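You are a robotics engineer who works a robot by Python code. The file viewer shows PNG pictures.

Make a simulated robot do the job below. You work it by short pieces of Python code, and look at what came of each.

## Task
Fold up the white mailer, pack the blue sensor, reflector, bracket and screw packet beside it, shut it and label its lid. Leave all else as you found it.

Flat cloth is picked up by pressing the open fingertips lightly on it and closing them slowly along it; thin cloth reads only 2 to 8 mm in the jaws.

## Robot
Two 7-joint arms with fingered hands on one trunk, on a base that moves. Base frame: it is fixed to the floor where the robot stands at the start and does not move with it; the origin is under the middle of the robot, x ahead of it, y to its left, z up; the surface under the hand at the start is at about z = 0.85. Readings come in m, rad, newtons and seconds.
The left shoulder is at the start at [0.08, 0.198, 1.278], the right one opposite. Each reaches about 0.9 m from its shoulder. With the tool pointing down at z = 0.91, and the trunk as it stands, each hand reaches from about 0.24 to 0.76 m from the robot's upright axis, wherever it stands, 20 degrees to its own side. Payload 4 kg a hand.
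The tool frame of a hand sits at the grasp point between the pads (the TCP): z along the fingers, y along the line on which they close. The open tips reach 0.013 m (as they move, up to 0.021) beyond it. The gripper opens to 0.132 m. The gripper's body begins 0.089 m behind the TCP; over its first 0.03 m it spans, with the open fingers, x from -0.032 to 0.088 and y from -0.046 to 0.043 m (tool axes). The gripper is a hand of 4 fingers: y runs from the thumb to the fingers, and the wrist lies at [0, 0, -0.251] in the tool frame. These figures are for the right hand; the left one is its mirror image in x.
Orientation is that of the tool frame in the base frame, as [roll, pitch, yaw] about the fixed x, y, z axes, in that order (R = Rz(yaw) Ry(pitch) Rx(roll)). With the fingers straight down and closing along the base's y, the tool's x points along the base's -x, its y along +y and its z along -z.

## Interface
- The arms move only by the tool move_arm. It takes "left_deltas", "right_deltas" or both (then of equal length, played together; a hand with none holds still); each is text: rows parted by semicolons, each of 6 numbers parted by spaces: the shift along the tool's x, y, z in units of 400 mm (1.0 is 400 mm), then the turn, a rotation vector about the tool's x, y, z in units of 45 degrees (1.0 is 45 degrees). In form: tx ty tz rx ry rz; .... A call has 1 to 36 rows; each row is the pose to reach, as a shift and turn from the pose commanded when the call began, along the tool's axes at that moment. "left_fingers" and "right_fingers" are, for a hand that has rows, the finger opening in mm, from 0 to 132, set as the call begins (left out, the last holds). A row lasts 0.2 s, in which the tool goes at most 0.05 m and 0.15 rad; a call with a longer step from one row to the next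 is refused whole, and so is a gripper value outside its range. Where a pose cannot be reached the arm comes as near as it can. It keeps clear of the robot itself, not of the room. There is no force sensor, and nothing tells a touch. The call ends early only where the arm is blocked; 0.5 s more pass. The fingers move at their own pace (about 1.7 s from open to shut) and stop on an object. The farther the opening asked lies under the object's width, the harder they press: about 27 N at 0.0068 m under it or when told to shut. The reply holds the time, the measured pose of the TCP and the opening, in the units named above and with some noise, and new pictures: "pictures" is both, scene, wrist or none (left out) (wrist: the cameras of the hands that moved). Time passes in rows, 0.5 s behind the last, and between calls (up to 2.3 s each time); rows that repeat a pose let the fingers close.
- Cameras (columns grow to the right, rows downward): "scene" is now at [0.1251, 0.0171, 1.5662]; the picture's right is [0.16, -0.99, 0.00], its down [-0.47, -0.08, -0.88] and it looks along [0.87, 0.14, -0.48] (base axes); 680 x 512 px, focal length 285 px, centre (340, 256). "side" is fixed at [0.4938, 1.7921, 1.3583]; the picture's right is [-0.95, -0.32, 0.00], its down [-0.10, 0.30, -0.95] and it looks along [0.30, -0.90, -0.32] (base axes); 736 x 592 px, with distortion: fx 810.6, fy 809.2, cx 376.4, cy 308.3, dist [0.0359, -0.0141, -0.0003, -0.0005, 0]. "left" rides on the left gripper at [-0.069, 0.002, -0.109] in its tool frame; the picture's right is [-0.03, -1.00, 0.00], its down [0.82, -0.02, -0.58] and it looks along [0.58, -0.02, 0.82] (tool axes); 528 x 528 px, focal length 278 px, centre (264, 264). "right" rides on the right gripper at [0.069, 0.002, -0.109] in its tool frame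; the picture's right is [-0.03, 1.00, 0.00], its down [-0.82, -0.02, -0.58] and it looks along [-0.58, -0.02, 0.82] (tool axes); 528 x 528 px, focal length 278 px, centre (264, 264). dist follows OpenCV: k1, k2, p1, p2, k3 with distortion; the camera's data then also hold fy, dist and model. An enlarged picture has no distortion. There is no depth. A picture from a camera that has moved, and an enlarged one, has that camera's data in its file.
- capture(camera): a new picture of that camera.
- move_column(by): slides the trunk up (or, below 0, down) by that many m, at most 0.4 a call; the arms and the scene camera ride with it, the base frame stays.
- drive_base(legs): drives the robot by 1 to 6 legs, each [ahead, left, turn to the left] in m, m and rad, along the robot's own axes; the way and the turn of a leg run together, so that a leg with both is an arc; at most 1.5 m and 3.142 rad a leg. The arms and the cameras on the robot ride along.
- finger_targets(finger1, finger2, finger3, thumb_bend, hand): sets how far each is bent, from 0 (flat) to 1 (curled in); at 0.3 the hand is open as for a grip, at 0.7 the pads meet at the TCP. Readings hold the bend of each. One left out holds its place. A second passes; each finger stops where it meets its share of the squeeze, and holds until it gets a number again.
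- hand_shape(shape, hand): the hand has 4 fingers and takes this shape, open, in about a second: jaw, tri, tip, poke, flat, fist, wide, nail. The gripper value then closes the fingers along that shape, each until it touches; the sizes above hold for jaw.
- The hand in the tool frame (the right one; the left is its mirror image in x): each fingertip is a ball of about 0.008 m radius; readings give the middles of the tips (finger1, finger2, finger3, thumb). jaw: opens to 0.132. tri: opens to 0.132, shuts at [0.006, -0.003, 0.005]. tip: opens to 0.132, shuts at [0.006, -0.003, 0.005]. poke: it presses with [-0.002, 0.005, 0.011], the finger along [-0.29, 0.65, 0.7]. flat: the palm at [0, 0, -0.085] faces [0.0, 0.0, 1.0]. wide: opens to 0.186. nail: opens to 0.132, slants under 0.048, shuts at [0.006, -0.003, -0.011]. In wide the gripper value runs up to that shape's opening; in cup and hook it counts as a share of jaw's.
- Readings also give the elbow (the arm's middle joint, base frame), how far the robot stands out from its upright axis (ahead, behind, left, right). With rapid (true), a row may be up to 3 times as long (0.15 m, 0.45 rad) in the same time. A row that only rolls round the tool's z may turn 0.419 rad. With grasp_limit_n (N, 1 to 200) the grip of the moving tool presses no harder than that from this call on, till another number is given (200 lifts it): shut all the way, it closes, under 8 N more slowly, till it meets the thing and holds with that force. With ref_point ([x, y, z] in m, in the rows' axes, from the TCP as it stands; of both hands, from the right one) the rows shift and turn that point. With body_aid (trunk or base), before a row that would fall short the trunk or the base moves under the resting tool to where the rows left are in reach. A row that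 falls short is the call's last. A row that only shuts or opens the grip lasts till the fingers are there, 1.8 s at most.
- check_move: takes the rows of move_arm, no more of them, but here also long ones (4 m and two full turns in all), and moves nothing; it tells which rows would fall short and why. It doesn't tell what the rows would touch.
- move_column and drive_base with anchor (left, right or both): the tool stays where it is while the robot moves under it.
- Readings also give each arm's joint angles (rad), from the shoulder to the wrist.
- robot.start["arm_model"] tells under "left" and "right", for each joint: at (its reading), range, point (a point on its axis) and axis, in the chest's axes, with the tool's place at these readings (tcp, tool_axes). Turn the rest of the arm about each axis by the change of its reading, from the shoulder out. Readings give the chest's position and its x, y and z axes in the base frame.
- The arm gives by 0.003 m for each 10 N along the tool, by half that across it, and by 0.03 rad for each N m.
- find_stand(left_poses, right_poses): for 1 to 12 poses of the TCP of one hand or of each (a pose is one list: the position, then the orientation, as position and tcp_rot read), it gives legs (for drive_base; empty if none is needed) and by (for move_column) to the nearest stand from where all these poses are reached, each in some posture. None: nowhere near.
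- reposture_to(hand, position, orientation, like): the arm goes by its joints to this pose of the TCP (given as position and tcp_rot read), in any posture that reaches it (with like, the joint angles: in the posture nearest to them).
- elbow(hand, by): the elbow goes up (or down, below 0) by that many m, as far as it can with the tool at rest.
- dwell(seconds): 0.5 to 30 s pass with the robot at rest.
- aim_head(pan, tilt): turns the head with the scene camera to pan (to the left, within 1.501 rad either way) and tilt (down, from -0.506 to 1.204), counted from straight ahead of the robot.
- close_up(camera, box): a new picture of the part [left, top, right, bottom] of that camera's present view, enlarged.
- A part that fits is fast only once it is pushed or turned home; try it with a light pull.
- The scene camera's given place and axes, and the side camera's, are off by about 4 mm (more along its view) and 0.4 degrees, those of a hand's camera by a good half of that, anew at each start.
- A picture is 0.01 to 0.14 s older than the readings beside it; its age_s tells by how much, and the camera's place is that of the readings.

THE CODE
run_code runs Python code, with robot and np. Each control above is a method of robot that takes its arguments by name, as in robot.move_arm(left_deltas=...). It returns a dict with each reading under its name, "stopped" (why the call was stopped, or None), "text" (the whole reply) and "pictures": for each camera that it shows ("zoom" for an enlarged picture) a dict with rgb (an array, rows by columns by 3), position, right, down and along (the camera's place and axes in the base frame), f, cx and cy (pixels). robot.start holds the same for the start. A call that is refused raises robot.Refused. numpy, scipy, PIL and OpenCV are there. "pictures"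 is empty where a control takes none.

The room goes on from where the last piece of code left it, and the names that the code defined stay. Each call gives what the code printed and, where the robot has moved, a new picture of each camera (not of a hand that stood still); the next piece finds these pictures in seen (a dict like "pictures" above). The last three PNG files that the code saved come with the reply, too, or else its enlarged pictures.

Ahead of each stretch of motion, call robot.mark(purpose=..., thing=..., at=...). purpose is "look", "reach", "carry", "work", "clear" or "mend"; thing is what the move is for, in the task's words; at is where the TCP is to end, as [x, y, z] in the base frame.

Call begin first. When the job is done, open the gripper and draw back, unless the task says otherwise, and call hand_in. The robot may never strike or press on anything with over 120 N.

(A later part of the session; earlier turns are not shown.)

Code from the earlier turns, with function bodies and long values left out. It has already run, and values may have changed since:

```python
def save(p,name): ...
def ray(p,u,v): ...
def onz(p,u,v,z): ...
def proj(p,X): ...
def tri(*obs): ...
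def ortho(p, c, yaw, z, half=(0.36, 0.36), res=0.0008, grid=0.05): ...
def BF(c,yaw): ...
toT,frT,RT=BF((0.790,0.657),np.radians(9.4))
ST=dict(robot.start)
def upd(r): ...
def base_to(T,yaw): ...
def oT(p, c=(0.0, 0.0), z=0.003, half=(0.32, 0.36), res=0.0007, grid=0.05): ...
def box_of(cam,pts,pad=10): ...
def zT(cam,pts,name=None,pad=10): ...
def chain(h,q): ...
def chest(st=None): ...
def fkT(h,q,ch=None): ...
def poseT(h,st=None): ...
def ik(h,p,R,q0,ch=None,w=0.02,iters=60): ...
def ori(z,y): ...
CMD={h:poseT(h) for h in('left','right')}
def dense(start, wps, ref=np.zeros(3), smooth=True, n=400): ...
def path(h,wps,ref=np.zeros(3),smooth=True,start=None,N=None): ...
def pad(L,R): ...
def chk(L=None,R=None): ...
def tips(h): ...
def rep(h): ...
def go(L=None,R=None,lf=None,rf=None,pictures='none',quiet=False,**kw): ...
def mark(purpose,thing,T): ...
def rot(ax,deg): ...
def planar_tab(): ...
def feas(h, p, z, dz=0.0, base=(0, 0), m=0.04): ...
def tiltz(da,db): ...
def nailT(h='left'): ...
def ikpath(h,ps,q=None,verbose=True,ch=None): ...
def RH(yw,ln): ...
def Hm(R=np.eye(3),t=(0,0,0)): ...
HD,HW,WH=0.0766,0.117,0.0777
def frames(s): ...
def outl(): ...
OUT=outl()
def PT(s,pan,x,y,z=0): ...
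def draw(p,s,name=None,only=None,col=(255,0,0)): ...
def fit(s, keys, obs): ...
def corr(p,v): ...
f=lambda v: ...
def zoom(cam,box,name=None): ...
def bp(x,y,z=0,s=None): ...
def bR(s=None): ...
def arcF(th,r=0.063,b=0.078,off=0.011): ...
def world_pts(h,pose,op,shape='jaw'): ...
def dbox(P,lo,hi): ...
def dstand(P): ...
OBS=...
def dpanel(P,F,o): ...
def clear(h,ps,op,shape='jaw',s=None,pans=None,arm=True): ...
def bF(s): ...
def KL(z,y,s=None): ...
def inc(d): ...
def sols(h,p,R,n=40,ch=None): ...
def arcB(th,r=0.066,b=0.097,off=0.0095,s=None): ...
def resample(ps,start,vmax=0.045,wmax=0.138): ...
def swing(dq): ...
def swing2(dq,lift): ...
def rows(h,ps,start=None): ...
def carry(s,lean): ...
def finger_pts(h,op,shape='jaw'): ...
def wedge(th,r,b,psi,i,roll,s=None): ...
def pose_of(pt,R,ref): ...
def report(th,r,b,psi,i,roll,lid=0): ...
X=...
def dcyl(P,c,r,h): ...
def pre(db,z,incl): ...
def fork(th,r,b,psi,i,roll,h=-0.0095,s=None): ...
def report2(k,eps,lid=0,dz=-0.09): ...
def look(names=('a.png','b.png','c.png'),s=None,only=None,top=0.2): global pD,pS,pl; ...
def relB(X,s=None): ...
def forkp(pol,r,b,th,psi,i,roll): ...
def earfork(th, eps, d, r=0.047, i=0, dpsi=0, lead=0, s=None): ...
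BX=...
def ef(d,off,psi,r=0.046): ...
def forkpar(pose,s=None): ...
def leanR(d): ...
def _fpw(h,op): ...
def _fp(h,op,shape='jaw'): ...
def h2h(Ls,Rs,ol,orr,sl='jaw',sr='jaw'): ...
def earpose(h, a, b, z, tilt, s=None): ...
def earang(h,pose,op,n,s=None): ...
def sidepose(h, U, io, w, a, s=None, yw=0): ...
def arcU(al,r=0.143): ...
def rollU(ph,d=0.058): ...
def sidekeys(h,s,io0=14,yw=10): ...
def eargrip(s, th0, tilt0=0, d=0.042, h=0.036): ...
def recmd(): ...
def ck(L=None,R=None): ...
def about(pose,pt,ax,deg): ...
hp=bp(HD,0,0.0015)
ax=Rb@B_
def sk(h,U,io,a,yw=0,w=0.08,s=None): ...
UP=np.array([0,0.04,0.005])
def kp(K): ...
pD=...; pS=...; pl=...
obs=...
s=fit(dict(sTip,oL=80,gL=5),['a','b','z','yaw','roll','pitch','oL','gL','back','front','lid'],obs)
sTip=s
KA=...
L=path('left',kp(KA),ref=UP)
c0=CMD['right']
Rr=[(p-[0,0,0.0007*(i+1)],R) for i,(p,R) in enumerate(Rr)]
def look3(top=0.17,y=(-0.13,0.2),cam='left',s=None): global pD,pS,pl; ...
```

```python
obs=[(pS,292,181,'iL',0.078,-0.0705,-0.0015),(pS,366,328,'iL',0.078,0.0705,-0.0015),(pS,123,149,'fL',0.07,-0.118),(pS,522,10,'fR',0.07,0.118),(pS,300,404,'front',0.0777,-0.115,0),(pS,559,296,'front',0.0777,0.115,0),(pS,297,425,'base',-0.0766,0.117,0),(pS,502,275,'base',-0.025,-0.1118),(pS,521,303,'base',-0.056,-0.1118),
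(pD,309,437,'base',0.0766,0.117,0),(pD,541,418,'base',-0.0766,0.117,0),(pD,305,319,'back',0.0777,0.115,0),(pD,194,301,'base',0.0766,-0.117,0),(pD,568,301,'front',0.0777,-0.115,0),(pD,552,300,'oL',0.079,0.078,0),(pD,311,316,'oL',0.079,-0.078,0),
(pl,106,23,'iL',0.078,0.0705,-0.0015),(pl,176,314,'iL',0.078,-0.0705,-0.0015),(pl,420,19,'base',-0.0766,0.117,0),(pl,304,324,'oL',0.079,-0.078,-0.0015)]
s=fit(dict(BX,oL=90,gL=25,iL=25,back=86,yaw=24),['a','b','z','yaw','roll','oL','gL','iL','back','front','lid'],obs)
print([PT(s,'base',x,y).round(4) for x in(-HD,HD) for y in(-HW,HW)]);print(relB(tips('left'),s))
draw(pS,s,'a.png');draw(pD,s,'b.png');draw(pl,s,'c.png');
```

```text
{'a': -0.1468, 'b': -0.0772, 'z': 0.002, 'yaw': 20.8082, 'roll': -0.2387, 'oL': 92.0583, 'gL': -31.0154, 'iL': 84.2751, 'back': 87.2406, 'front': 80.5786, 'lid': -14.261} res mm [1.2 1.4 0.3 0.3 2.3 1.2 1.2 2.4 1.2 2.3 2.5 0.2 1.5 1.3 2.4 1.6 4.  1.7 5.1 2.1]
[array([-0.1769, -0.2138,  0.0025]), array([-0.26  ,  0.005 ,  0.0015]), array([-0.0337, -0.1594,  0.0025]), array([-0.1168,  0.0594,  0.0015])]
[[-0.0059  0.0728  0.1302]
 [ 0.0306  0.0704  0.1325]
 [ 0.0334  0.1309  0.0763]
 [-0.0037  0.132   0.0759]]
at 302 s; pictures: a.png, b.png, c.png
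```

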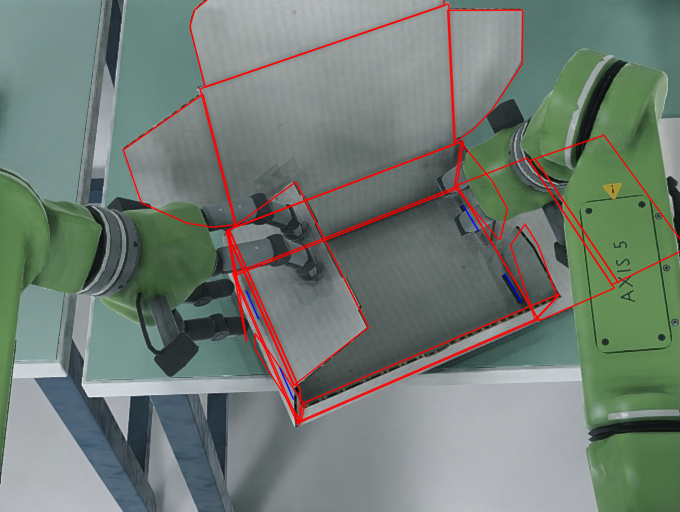

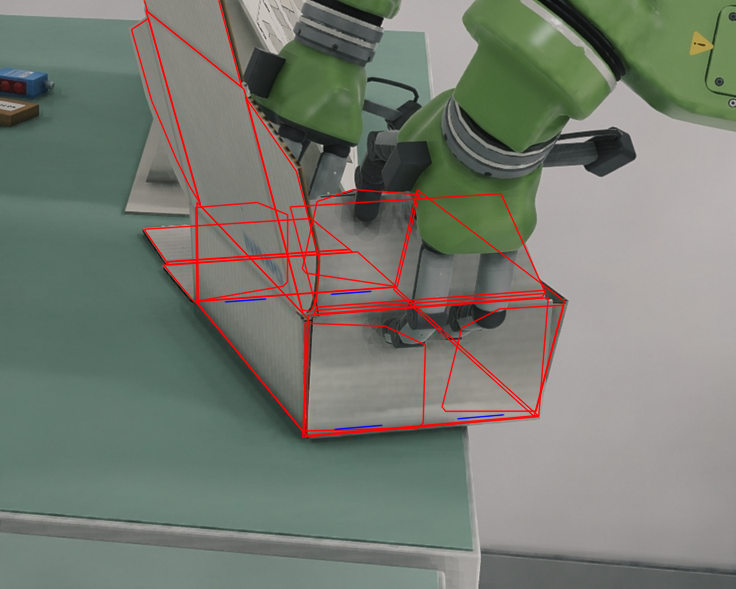

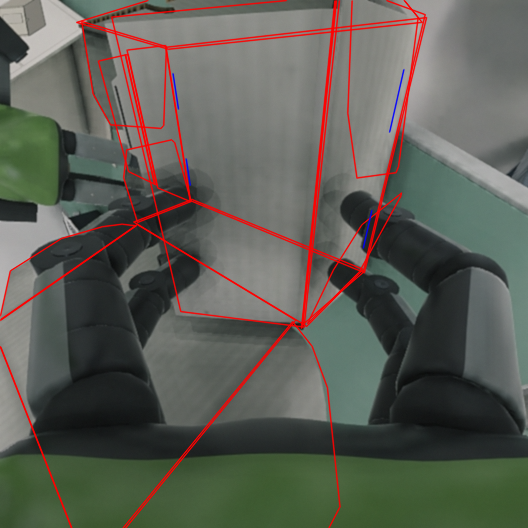

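```python
BX.update(a=s['a'],b=s['b'],yaw=s['yaw'],back=87,front=80.5,lid=-12,oL=90,gL=27,iL=27,eFL=90,eBL=90);Rb=bR(BX);offL=np.array([0.001,0.002,-0.002])
KA=[(*sk('left',rollU(78,0.06),56,0.01),0.01),(*sk('left',rollU(102,0.06),73,0.008),0.01),(*sk('left',(0.0495,0.048),90,0.006),0.01)]
L=path('left',kp(KA),ref=UP);print(len(L));clear('left',L,0.064,s=BX,pans=['fL','lid','base','front','oL']);h2h(L,[CMD['right']],0.064,0.002)
if ck(L):
    mark('work','white mailer left inner wall',L[-1][0]);go(L);rep('right');BX.update(gL=64,iL=64);look3(0.1);print(relB(tips('left')))
```

```text
9
left ik err 0.0001 {'oL': '-2@2'}
hand to hand 83 @ 8
9 rows: every row is in reach
TEXT ["left joints allow a turn about the tool's z of: [3.142, -3.142]"]
left at [-0.1725  0.0084  0.0529] err mm [-0.5124 -2.2044  1.9   ] rot err [ 0.0042 -0.0038  0.0008] open 0.0643 
 q [-0.461, -0.199, 1.025, 0.85, 0.689, -2.059, -0.051] elbow [-0.452   0.1464  0.309 ] 
 tips tool [[-0.0184, 0.0402, 0.0055], [0.0183, 0.0401, 0.0068], [0.0185, -0.0402, 0.0053], [-0.0186, -0.0401, 0.0057]] 
 tips T [[-175.4, -35.7, 47.2], [-141.1, -22.5, 46.1], [-169.5, 52.6, 47.8], [-204.2, 39.3, 47.2]]
right at [-0.0674 -0.1729  0.0457] err mm [-2.1293 -2.0887  2.0796] rot err [-0.0056 -0.001  -0.004 ] open 0.0002 
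 q [0.033, -0.037, 0.456, 1.353, 2.796, 1.723, 0.593] elbow [-0.46   -0.2023  0.2547] 
 tips tool [[0.0178, 0.0069, 0.0048], [-0.0185, 0.0048, 0.005], [-0.0184, -0.0073, 0.0049], [0.0181, -0.0058, 0.0037]] 
 tips T [[-83.8, -172.4, 34.7], [-52.0, -160.8, 48.0], [-47.2, -171.9, 47.9], [-79.2, -184.3, 35.4]]
[[-0.012   0.0489  0.0472]
 [ 0.0247  0.0491  0.0461]
 [ 0.0249  0.1294  0.0478]
 [-0.0122  0.1292  0.0472]]
at 305 s; pictures: scene, left, side, a.png, b.png, c.png
```

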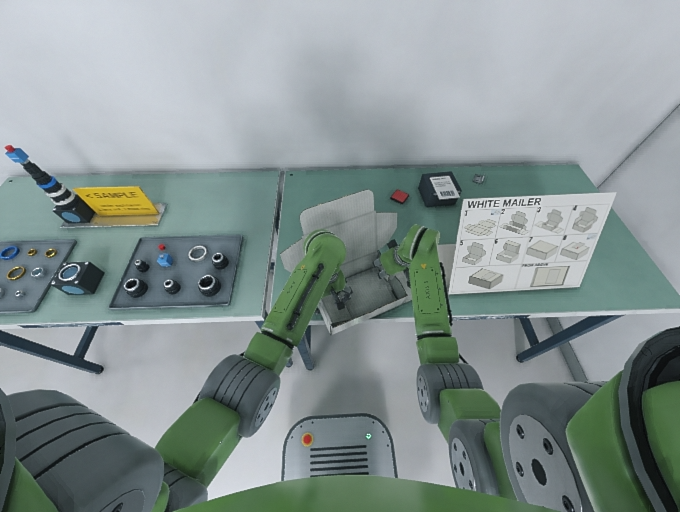

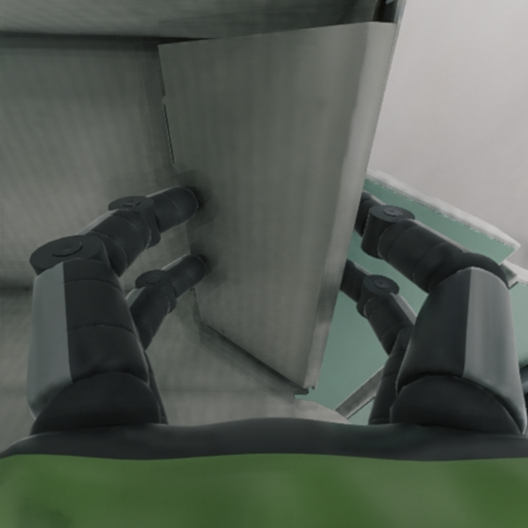

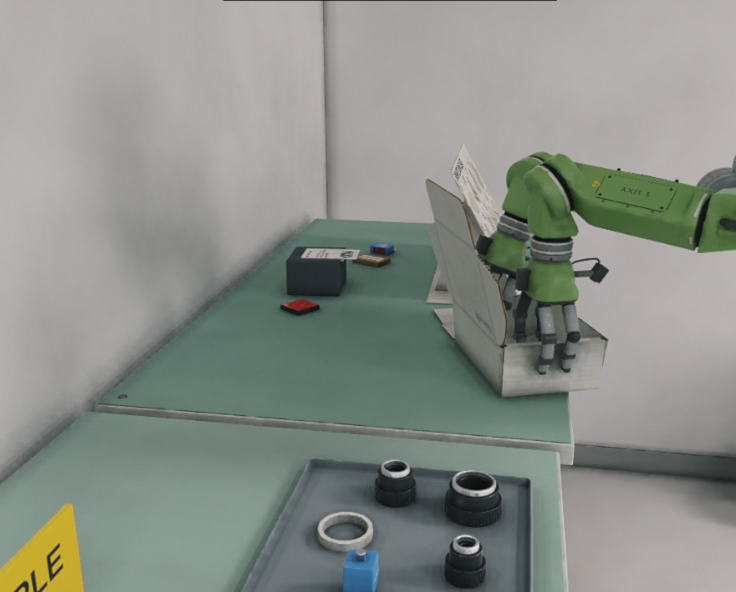

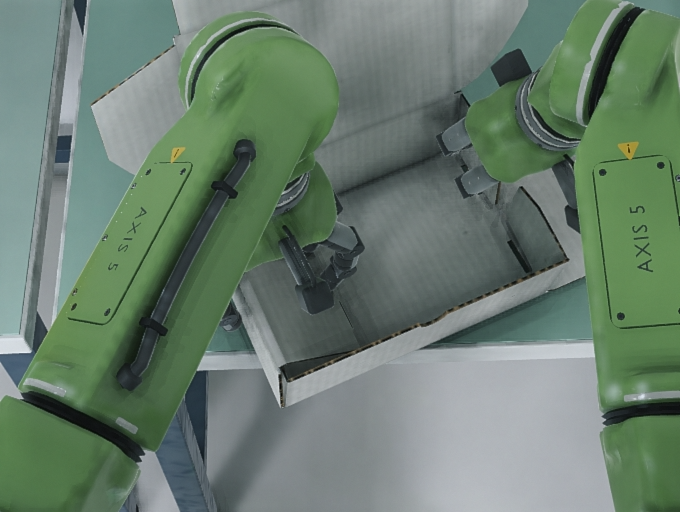

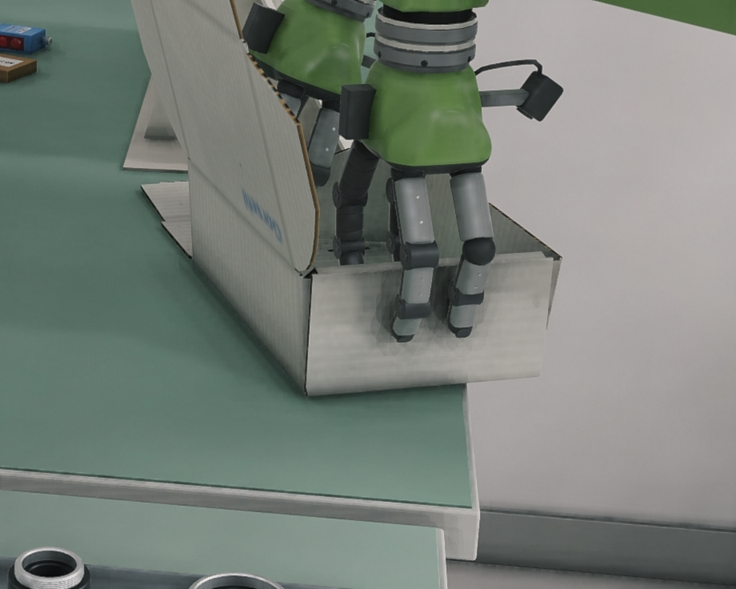

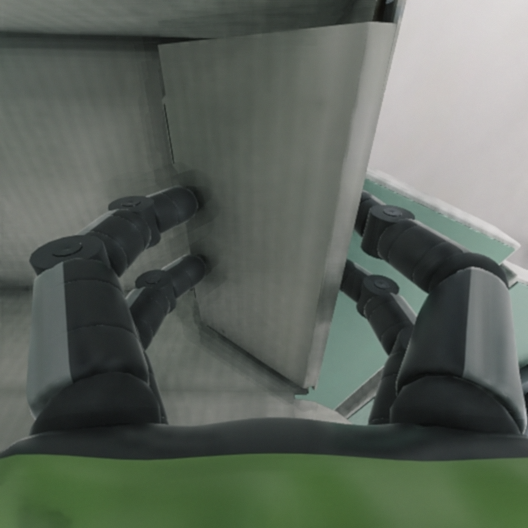

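```python
R9=CMD['left'][1]
L=path('left',[(bp(0.006,0.1137,0.040)+offL,R9,0.01)],N=7)
mark('work','white mailer left inner wall',L[-1][0]);r=go(L,lf=0);r=upd(robot.dwell(seconds=1.0));print([l for l in r['text'].split('\n') if l.split(':')[0] not in ST]);rep('left');rep('right');print(relB(tips('left')));look3(0.1)
```

```text
TEXT ["left joints allow a turn about the tool's z of: [2.967, -3.142]"]
left at [-0.1823  0.0297  0.0413] err mm [-1.6712 -3.5468  3.3   ] rot err [ 0.0016 -0.0026  0.0008] open 0.0339 
 q [-0.419, -0.269, 1.023, 0.915, 0.684, -2.047, -0.098] elbow [-0.4648  0.1561  0.2985] 
 tips tool [[-0.0176, 0.0434, 0.004], [0.0175, 0.0434, 0.0057], [0.018, -0.0173, 0.0047], [-0.0177, -0.0148, 0.005]] 
 tips T [[-183.3, -17.1, 37.2], [-150.5, -4.6, 35.6], [-171.6, 52.3, 36.7], [-204.1, 37.2, 36.3]]
[]
left at [-0.1846  0.0337  0.0381] err mm [-3.9443  0.4785  0.1   ] rot err [0.0067 0.0036 0.0018] open 0.0169 
 q [-0.417, -0.274, 1.021, 0.916, 0.682, -2.051, -0.098] elbow [-0.4678  0.1569  0.2976] 
 tips tool [[-0.0182, 0.0204, 0.0007], [0.0176, 0.02, 0.001], [0.018, 0.0011, -0.0009], [-0.0189, 0.0003, -0.0004]] 
 tips T [[-194.3, 8.2, 37.3], [-161.0, 21.3, 36.9], [-167.4, 39.1, 39.0], [-202.1, 26.7, 38.5]]
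right at [-0.0645 -0.1744  0.0473] err mm [ 0.8644 -3.5979  3.6796] rot err [-0.0045 -0.0059 -0.0124] open 0.0002 
 q [0.04, -0.035, 0.461, 1.358, 2.793, 1.728, 0.597] elbow [-0.4592 -0.2047  0.2508] 
 tips tool [[0.0178, 0.0069, 0.0048], [-0.0187, 0.0036, 0.0047], [-0.0182, -0.0085, 0.0057], [0.0181, -0.0058, 0.0037]] 
 tips T [[-80.7, -173.8, 36.2], [-48.4, -163.5, 50.1], [-43.6, -174.6, 48.8], [-76.3, -185.7, 37.0]]
[[-0.014   0.0966  0.0373]
 [ 0.0218  0.0971  0.0369]
 [ 0.0221  0.116   0.039 ]
 [-0.0148  0.1167  0.0385]]
at 308 s; pictures: scene, right, left, side, a.png, b.png, c.png
```

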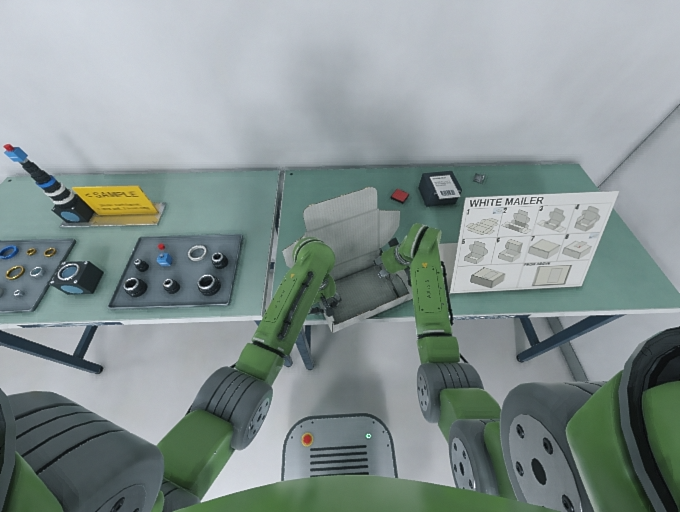

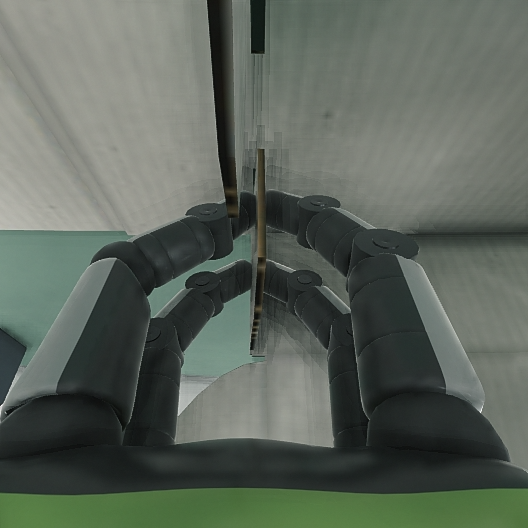

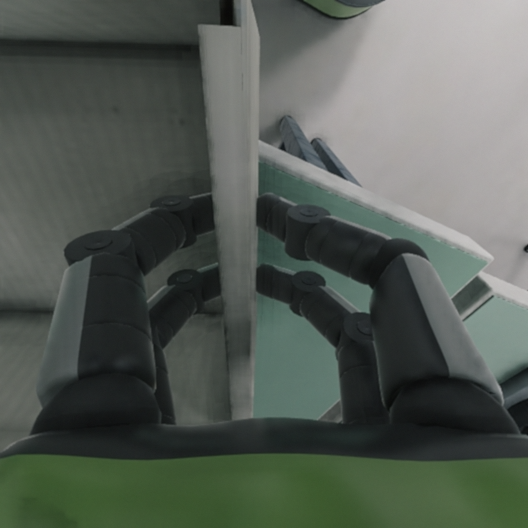

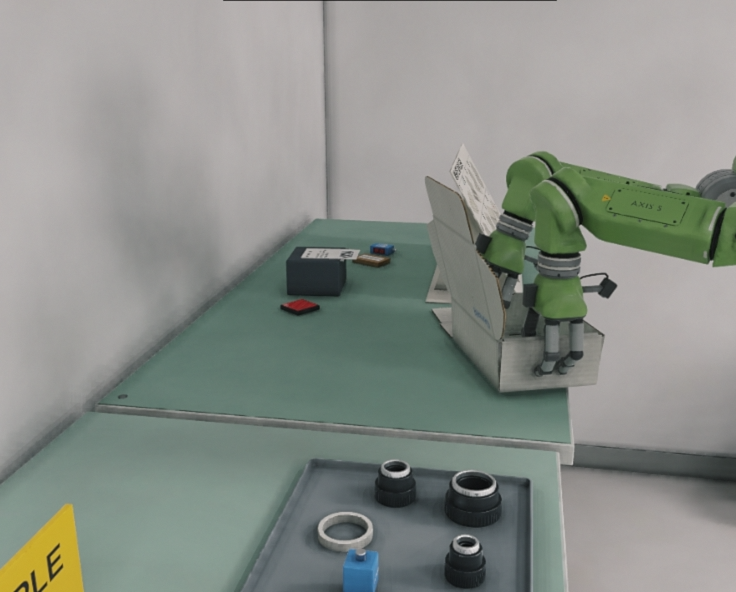

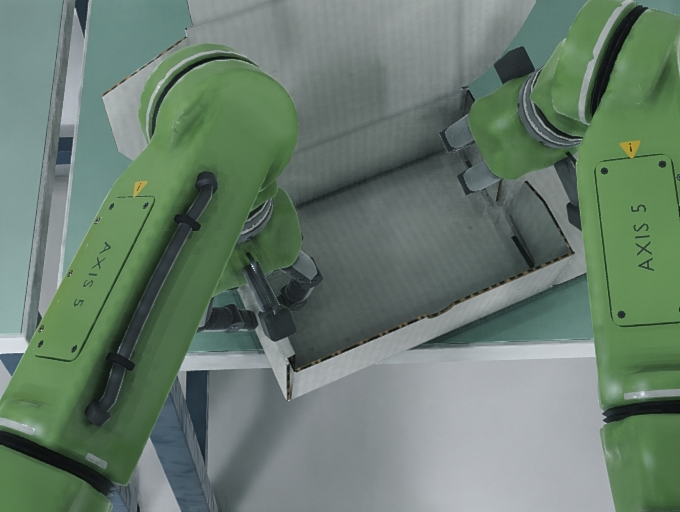

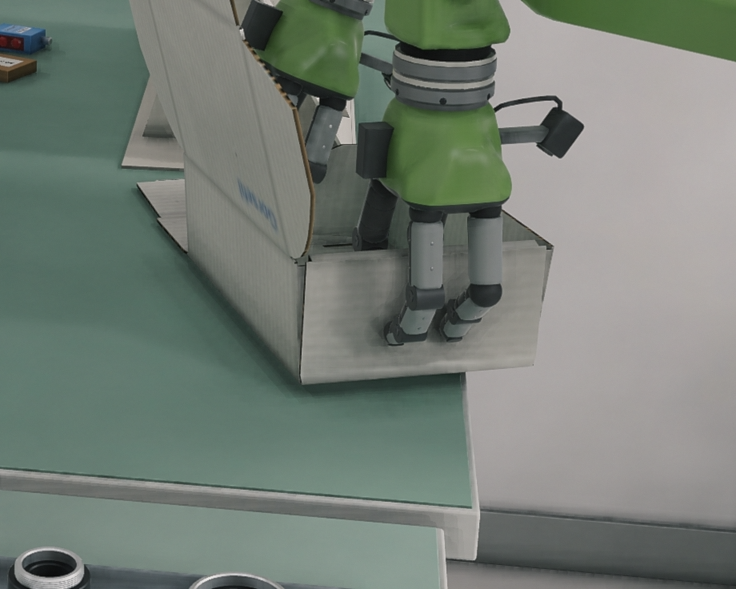

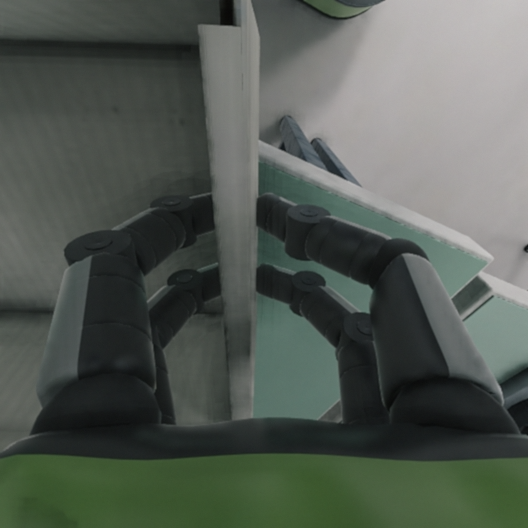

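```python
print(r['text']);print({k:v for k,v in ST.items() if k not in robot.start})
zoom('left',[130,0,330,200],'a.png');zoom('left',[150,260,310,420],'b.png')
zT('side',[bp(x,0.117,z) for x in(-0.09,0.09) for z in(-0.01,0.09)],'c.png');
```

```text
clock: 307.9
left_position: [0.6024, 0.6601, 0.8881]
left_tcp_rot: [-3.134, 0.001, 0.529]
left_opening: 0.0169
left_shape: wide
left_bend: [0.64, 0.64, 0.75, 0.72]
left_fingertips: [[-0.0182, 0.0204, 0.0007], [0.0176, 0.02, 0.001], [0.018, 0.0011, -0.0009], [-0.0189, 0.0003, -0.0004]]
left_joint angles: [-0.417, -0.274, 1.021, 0.916, 0.682, -2.051, -0.098]
left_elbow: [0.3029, 0.7354, 1.1476]
right_position: [0.7549, 0.4744, 0.8973]
right_tcp_rot: [3.125, 0.387, -2.572]
right_opening: 0.0002
right_shape: wide
right_bend: [0.7, 0.72, 0.7, 0.71]
right_fingertips: [[0.0178, 0.0069, 0.0048], [-0.0187, 0.0036, 0.0047], [-0.0182, -0.0085, 0.0057], [0.0181, -0.0058, 0.0037]]
right_joint angles: [0.04, -0.035, 0.461, 1.358, 2.793, 1.728, 0.597]
right_elbow: [0.3704, 0.3801, 1.1008]
trunk travel left (down, up): [-0.821, 0.019]
robot x, y, heading: [0.1622, 0.5521, 0.161]
stands out: [0.606, 0.275, 0.29, 0.275]
chest position: [0.1675, 0.5506, 1.4086]
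chest axes: [[0.9868, 0.1618, -0.0021], [-0.1618, 0.9868, 0.0004], [0.0022, 0.0, 1.0]]
head pan, tilt: [-0.051, 0.981]
{"left joints allow a turn about the tool's z of": [2.967, -3.142], "right joints allow a turn about the tool's z of": [2.269, -3.491], 'stopped in row 2 (left hand)': "the arm was blocked (arm near the robot's body); the commanded pose is now the measured one"}
at 308 s; pictures: a.png, b.png, c.png
```

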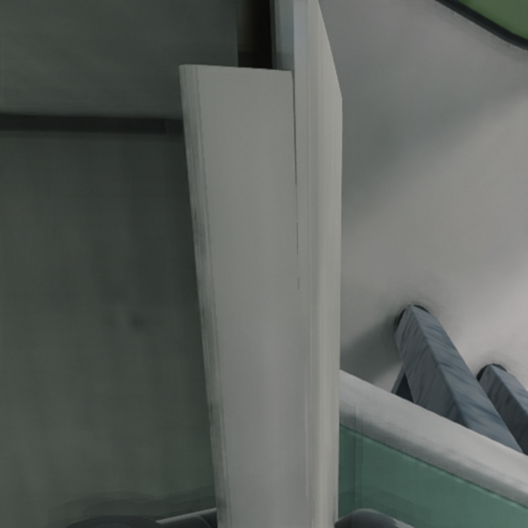

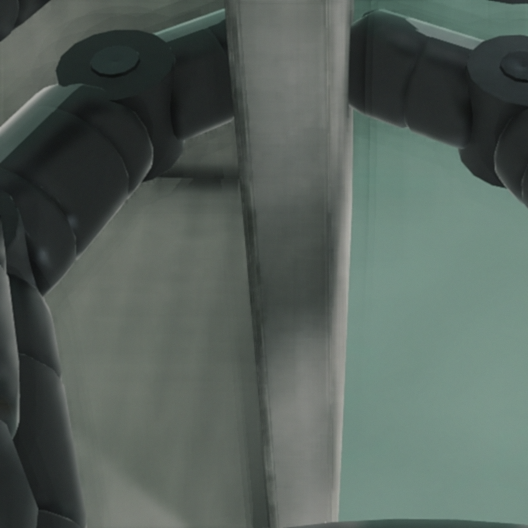

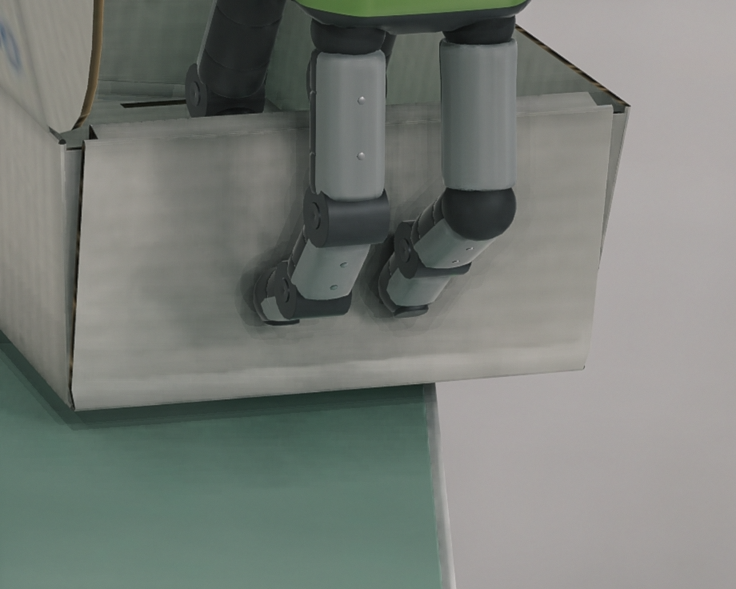

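```python
p,R=CMD['left'];L=path('left',[(p+Rb@[0.002,0.006,-0.010],R,0.003)])
def extra(r):
    e=[l for l in r['text'].split('\n') if l.split(':')[0] not in robot.start and 'joints allow' not in l and l.strip()];print('EXTRA',e)
mark('work','white mailer left inner wall',L[-1][0]);r=go(L);extra(r);rep('right');print(relB(tips('left')));look3(0.1)
```

```text
TEXT ["left joints allow a turn about the tool's z of: [2.967, -3.142]"]
left at [-0.1831  0.0364  0.0334] err mm [-2.2221 -3.1429  5.4   ] rot err [-0.0016 -0.0059 -0.0022] open 0.0111 
 q [-0.403, -0.272, 1.005, 0.922, 0.674, -2.021, -0.131] elbow [-0.4651  0.1562  0.2955] 
 tips tool [[-0.0185, 0.0206, 0.0024], [0.0176, 0.0204, 0.0017], [0.0177, 0.0025, -0.0004], [-0.0187, 0.0021, 0.0007]] 
 tips T [[-193.1, 10.6, 31.0], [-159.4, 23.5, 31.9], [-165.7, 40.3, 33.9], [-199.9, 27.8, 32.6]]
EXTRA []
right at [-0.0659 -0.174   0.0478] err mm [-0.5828 -3.1556  4.1796] rot err [-0.0045 -0.0059 -0.0124] open 0.0002 
 q [0.037, -0.033, 0.459, 1.356, 2.791, 1.726, 0.599] elbow [-0.4596 -0.2029  0.2533] 
 tips tool [[0.0178, 0.0069, 0.0048], [-0.0187, 0.0036, 0.0047], [-0.0182, -0.0085, 0.0057], [0.0181, -0.0058, 0.0037]] 
 tips T [[-82.2, -173.4, 36.7], [-49.8, -163.1, 50.6], [-45.1, -174.2, 49.3], [-77.7, -185.3, 37.5]]
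[[-0.0121  0.0985  0.031 ]
 [ 0.024   0.0986  0.0319]
 [ 0.0241  0.1165  0.0339]
 [-0.0122  0.117   0.0326]]
at 309 s; pictures: scene, left, side, a.png, b.png, c.png
```

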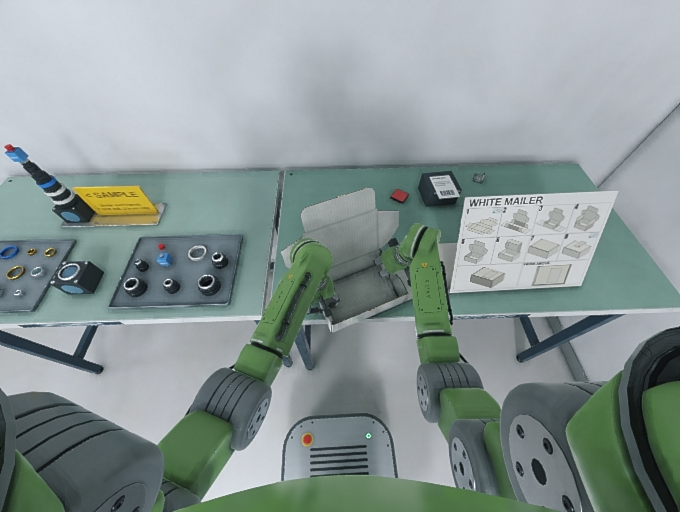

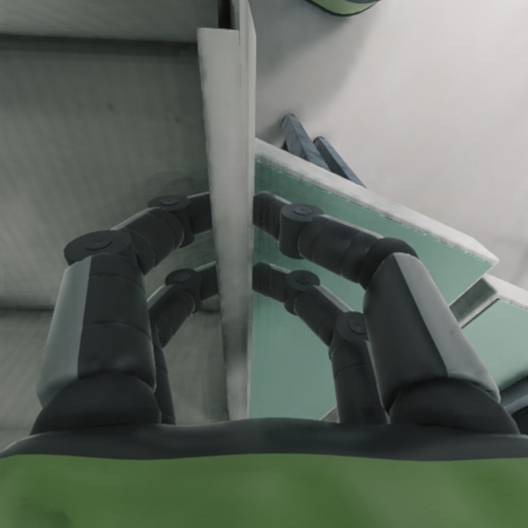

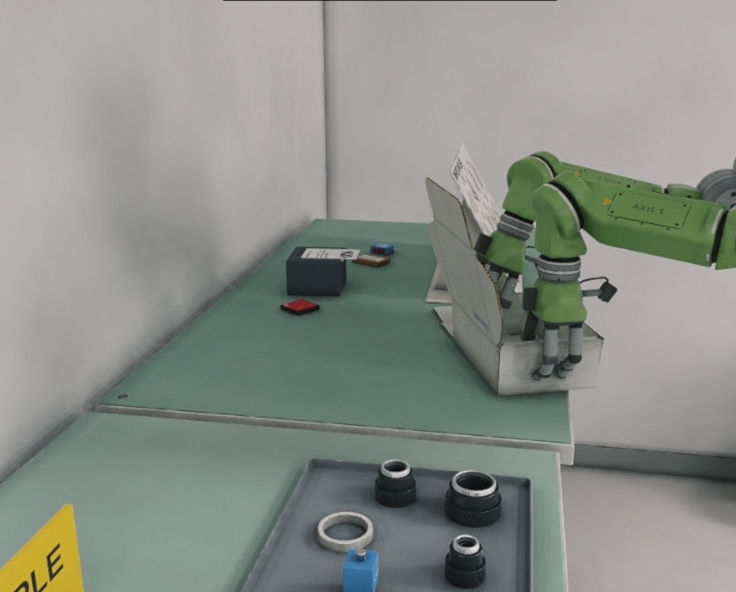

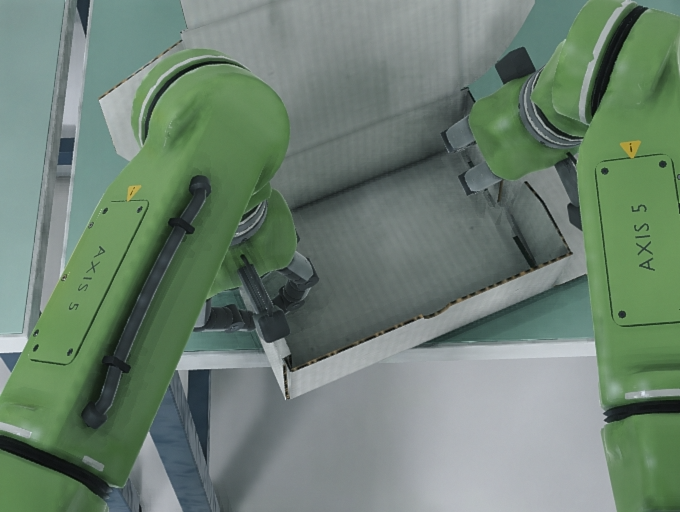

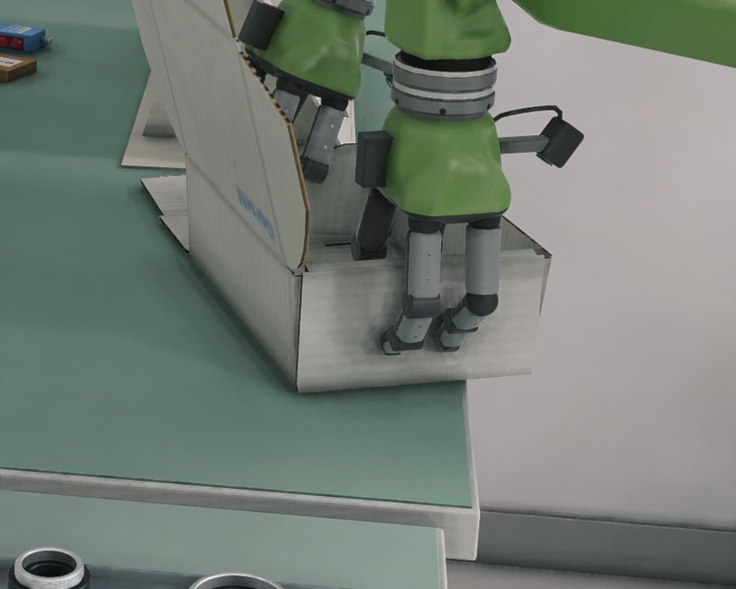

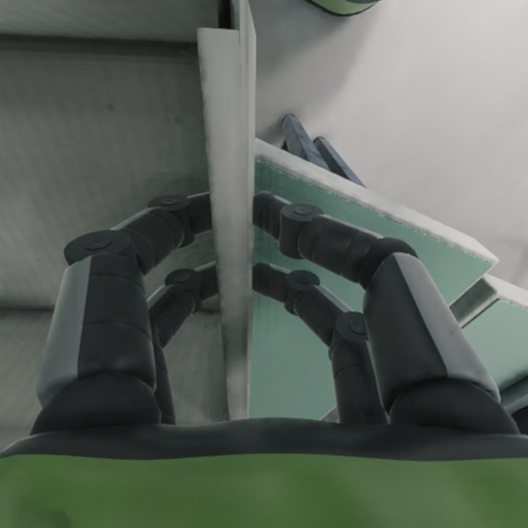

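```python
import inspect,time
look3(top=0.12,y=(-0.05,0.16))
print(ST['text'])
print(OUT)
```

```text
clock: 309.1
left_position: [0.6034, 0.663, 0.8834]
left_tcp_rot: [3.138, -0.005, 0.525]
left_opening: 0.0111
left_shape: wide
left_bend: [0.63, 0.63, 0.75, 0.76]
left_fingertips: [[-0.0185, 0.0206, 0.0024], [0.0176, 0.0204, 0.0017], [0.0177, 0.0025, -0.0004], [-0.0187, 0.0021, 0.0007]]
left_joint angles: [-0.403, -0.272, 1.005, 0.922, 0.674, -2.021, -0.131]
left_elbow: [0.3056, 0.7351, 1.1455]
right_position: [0.7534, 0.4746, 0.8978]
right_tcp_rot: [3.125, 0.387, -2.572]
right_opening: 0.0002
right_shape: wide
right_bend: [0.7, 0.72, 0.7, 0.71]
right_fingertips: [[0.0178, 0.0069, 0.0048], [-0.0187, 0.0036, 0.0047], [-0.0182, -0.0085, 0.0057], [0.0181, -0.0058, 0.0037]]
right_joint angles: [0.037, -0.033, 0.459, 1.356, 2.791, 1.726, 0.599]
right_elbow: [0.3697, 0.3818, 1.1033]
left joints allow a turn about the tool's z of: [2.967, -3.142]
trunk travel left (down, up): [-0.821, 0.019]
robot x, y, heading: [0.1622, 0.552, 0.161]
stands out: [0.605, 0.275, 0.288, 0.275]
chest position: [0.1652, 0.5499, 1.4095]
chest axes: [[0.9869, 0.1616, -0.0006], [-0.1616, 0.9869, 0.0009], [0.0007, -0.0008, 1.0]]
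head pan, tilt: [-0.051, 0.981]
{'base': [(-0.0766, -0.117), (0.0766, -0.117), (0.0766, 0.117), (-0.0766, 0.117)], 'front': [(0, -0.115), (0.0777, -0.115), (0.0777, 0.115), (0, 0.115)], 'back': [(0, -0.115), (0.0777, -0.115), (0.0777, 0.115), (0, 0.115)], 'lid': [(0, -0.1065), (0.1487, -0.1065), (0.1487, 0.1065), (0, 0.1065)], 'tuck': [(0, -0.1023), (0.055, -0.1023), (0.067, -0.096), (0.0714, -0.085), (0.0714, 0.085), (0.067, 0.096), (0.055, 0.1023), (0, 0.1023)], 'eFL': [(0, 0.003), (0.069, 0.003), (0.0723, 0.006), (0.0723, 0.058), (0.048, 0.071), (0, 0.0745)], 'eBL': [(0, -0.003), (0.069, -0.003), (0.0723, -0.006), (0.0723, -0.058), (0.048, -0.071), (0, -0.0745)], 'fL': [(0, -0.002), (0.02, -0.009), (0.04, -0.024), (0.07, -0.062), (0.07, -0.118), (0, -0.143)], 'oL': [(0, -0.078), (0.079, -0.078), (0.079, 0.078), (0, 0.078)], 'gL': [(0, -0.074), (0.0065, -0.074), (0.0065, 0.074), (0, 0.074)], 'iL': [(0, -0.074), (0.078, -0.0705), (0.078, 0.0705), (0, 0.074)], 'eFR': [(0, -0.003), (0.069, -0.003), (0.0723, -0.006), (0.0723, -0.058), (0.048, -0.071), (0, -0.0745)], 'eBR': [(0, 0.003), (0.069, 0.003), (0.0723, 0.006), (0.0723, 0.058), (0.048, 0.071), (0, 0.0745)], 'fR': [(0, 0.002), (0.02, 0.009), (0.04, 0.024), (0.07, 0.062), (0.07, 0.118), (0, 0.143)], 'oR': [(0, -0.078), (0.079, -0.078), (0.079, 0.078), (0, 0.078)], 'gR': [(0, -0.074), (0.0065, -0.074), (0.0065, 0.074), (0, 0.074)], 'iR': [(0, -0.074), (0.078, -0.0705), (0.078, 0.0705), (0, 0.074)]}
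at 309 s; pictures: a.png, b.png, c.png
```

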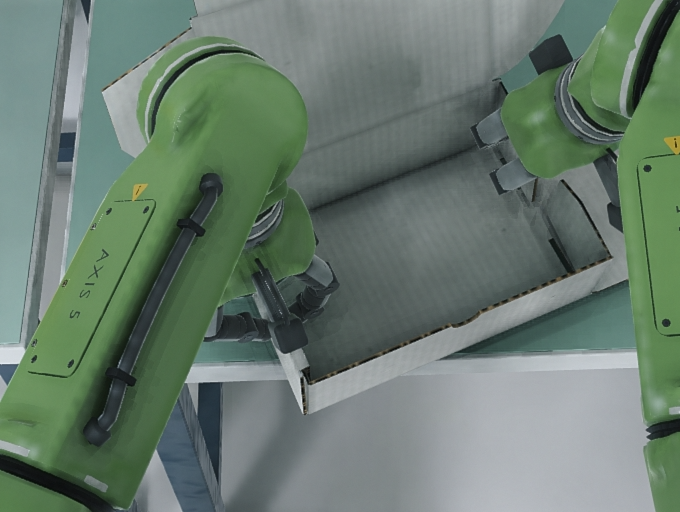

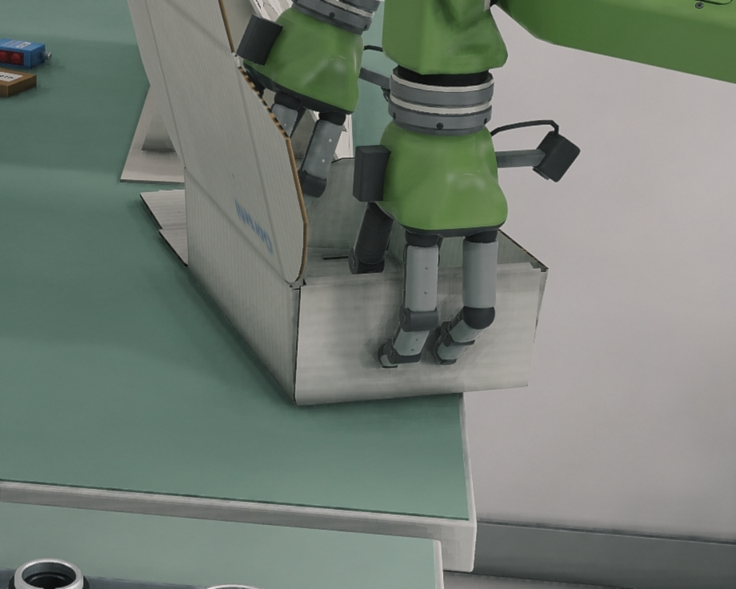

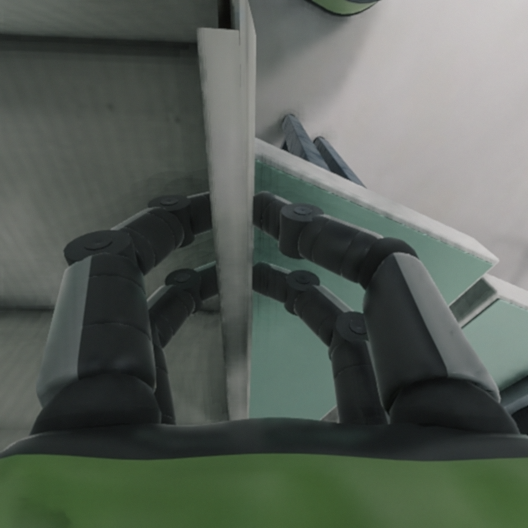

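```python
z1=zoom('left',[170,0,300,130],'a.png')
z2=zoom('left',[160,130,290,260],'b.png')
z3=zoom('side',[int(v) for v in box_of('side',[bp(x,0.117,z) for x in(-0.09,0.09) for z in(-0.01,0.09)],3)],'c.png')
print(OBS.keys())
```

```text
dict_keys(['table', 'tray', 'lens', 'stand'])
at 309 s; pictures: a.png, b.png, c.png
```

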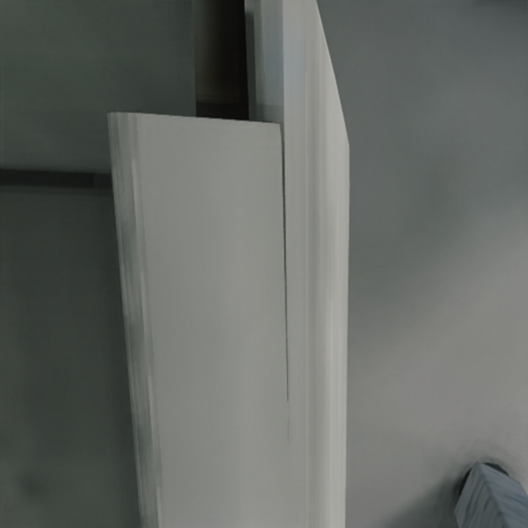

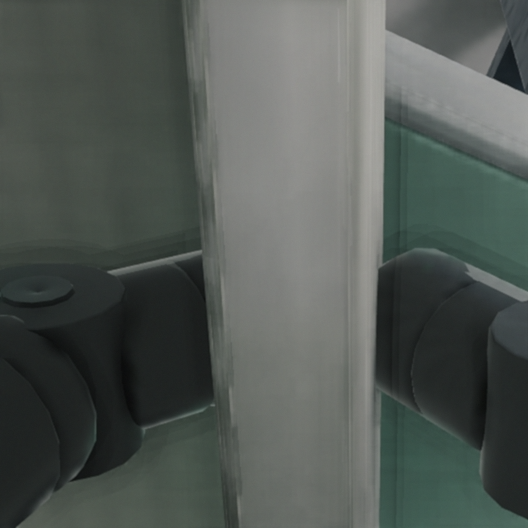

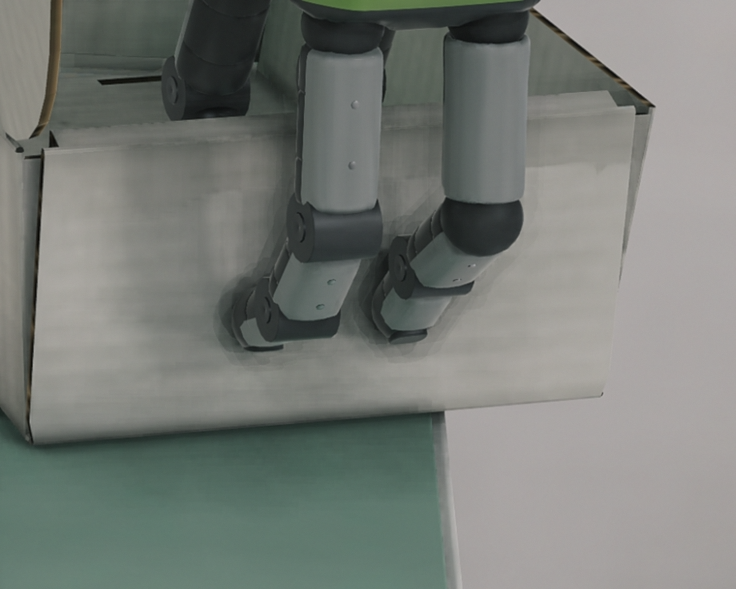

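```python
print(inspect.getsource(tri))
s=dict(BX);s.update(gL=90,iL=90)
s=fit(s,['a','b','yaw','z','oL'],[(z3,603,396,'oL',0,0.078,-0.0015),(z3,33,443,'oL',0,-0.078,-0.0015),(z3,635,107,'oL',0.079,0.078,-0.0015),(z3,45,150,'oL',0.079,-0.078,-0.0015),(z1,349,145,'oL',0.079,0.078,-0.0015)])
for pp,uv in((z3,(609,91)),):
    pass
X=tri([(z3,609,91),(z1,119,113)]) if True else None
print(X)
```

```text
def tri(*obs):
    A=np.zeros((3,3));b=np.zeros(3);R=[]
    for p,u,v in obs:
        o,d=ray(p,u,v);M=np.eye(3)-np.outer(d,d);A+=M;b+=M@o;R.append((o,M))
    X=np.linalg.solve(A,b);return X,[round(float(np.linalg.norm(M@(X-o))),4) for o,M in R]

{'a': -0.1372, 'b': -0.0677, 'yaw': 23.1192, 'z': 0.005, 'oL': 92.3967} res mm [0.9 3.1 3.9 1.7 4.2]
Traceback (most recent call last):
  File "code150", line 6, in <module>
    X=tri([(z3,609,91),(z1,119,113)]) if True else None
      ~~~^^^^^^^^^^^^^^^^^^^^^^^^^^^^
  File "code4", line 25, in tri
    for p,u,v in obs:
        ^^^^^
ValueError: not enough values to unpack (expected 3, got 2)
at 309 s; pictures: none, as the robot has not moved
```

```python
def T3(*o):
    X,e=tri(*o);X=toT(X);print(np.round(X,4),'box',np.round(relB(X),4),e);return X
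T3((z3,609,91),(z1,119,113))
T3((z3,635,107),(z1,349,145))
z4=zT('scene',[bp(x,y,z) for x in(-0.1,-0.04) for y in(0.09,0.14) for z in(0,0.09)],'a.png')
z5=zoom('left',[215,0,275,60],'b.png')
save(z3,'c.png')
print(tips('left'),relB(tips('left')))
```

```text
[-0.2504 -0.0023  0.0822] box [-0.0702  0.1068  0.0822] [0.0014, 0.0014]
[-0.2545  0.0071  0.0816] box [-0.0707  0.117   0.0816] [0.0029, 0.0029]
[[-0.1931  0.0106  0.031 ]
 [-0.1594  0.0235  0.0319]
 [-0.1657  0.0403  0.0339]
 [-0.1999  0.0278  0.0326]] [[-0.0121  0.0985  0.031 ]
 [ 0.024   0.0986  0.0319]
 [ 0.0241  0.1165  0.0339]
 [-0.0122  0.117   0.0326]]
at 309 s; pictures: a.png, b.png, c.png
```

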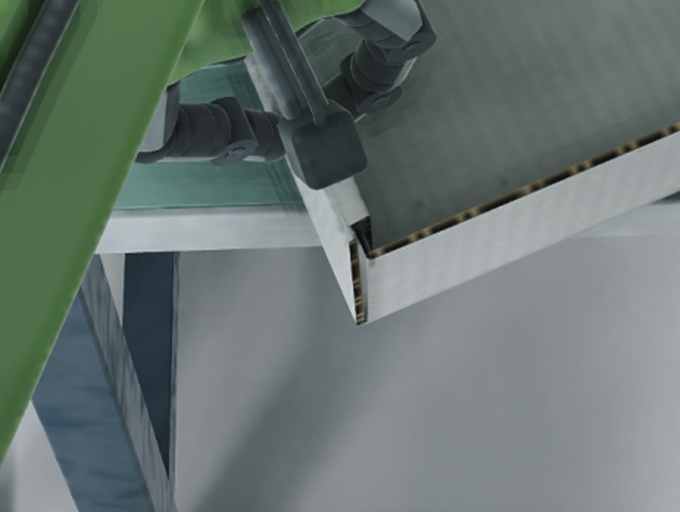

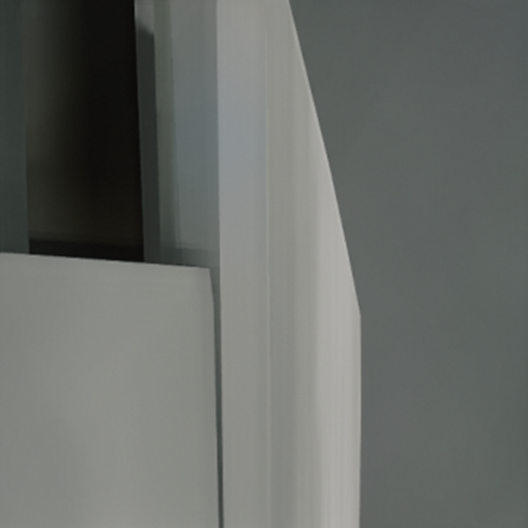

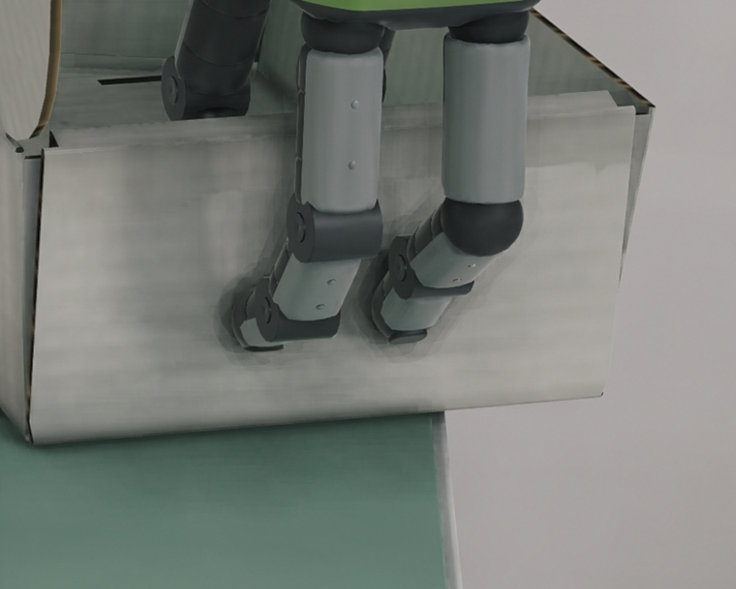

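```python
s=dict(BX);s.update(gL=90,iL=90)
s=fit(s,['a','b','yaw','z','oL','pitch'],[(z3,603,396,'oL',0,0.078,-0.0015),(z3,33,443,'oL',0,-0.078,-0.0015),(z3,635,107,'oL',0.079,0.078,-0.0015),(z3,45,150,'oL',0.079,-0.078,-0.0015),(z4,358,324,'oL',0,0.078,-0.0015),(z4,351,241,'oL',0.079,0.078,-0.0015)])
for g in(90,75,60,45):
    t=dict(s);t.update(gL=g,iL=180-g)
    print(g,[proj(z3,frT(PT(t,*q))).round(1) for q in(('oL',0.079,0.078,-0.0015),('gL',0.0065,0.074,-0.0015),('iL',0,0.074,-0.0015),('gL',0.0065,-0.074,-0.0015),('oL',0.079,-0.078,-0.0015))])
z6=zT('side',[bp(x,0.115,z) for x in(-0.09,-0.05) for z in(0.07,0.09)],'a.png')
z7=zT('side',[bp(x,0.115,z) for x in(0.09,0.05) for z in(0.07,0.09)],'b.png')
draw(z3,s,'c.png')
```

```text
{'a': -0.1415, 'b': -0.0785, 'yaw': 21.4497, 'z': 0.0018, 'oL': 89.7414, 'pitch': -0.4803} res mm [0.7 1.1 0.4 0.8 0.2 0.8]
90 [array([636.4, 107.9]), array([607.6,  92.2]), array([604.3,  95.7]), array([ 52.3, 130.9]), array([ 48. , 149.3])]
75 [array([636.4, 107.9]), array([609.4,  87. ]), array([605.4,  89.8]), array([ 53.6, 125.6]), array([ 48. , 149.3])]
60 [array([636.4, 107.9]), array([611.8,  83.1]), array([607.1,  84.9]), array([ 55.4, 121.7]), array([ 48. , 149.3])]
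45 [array([636.4, 107.9]), array([614.7,  80.8]), array([609.5,  81.3]), array([ 57.6, 119.4]), array([ 48. , 149.3])]
at 309 s; pictures: a.png, b.png, c.png
```

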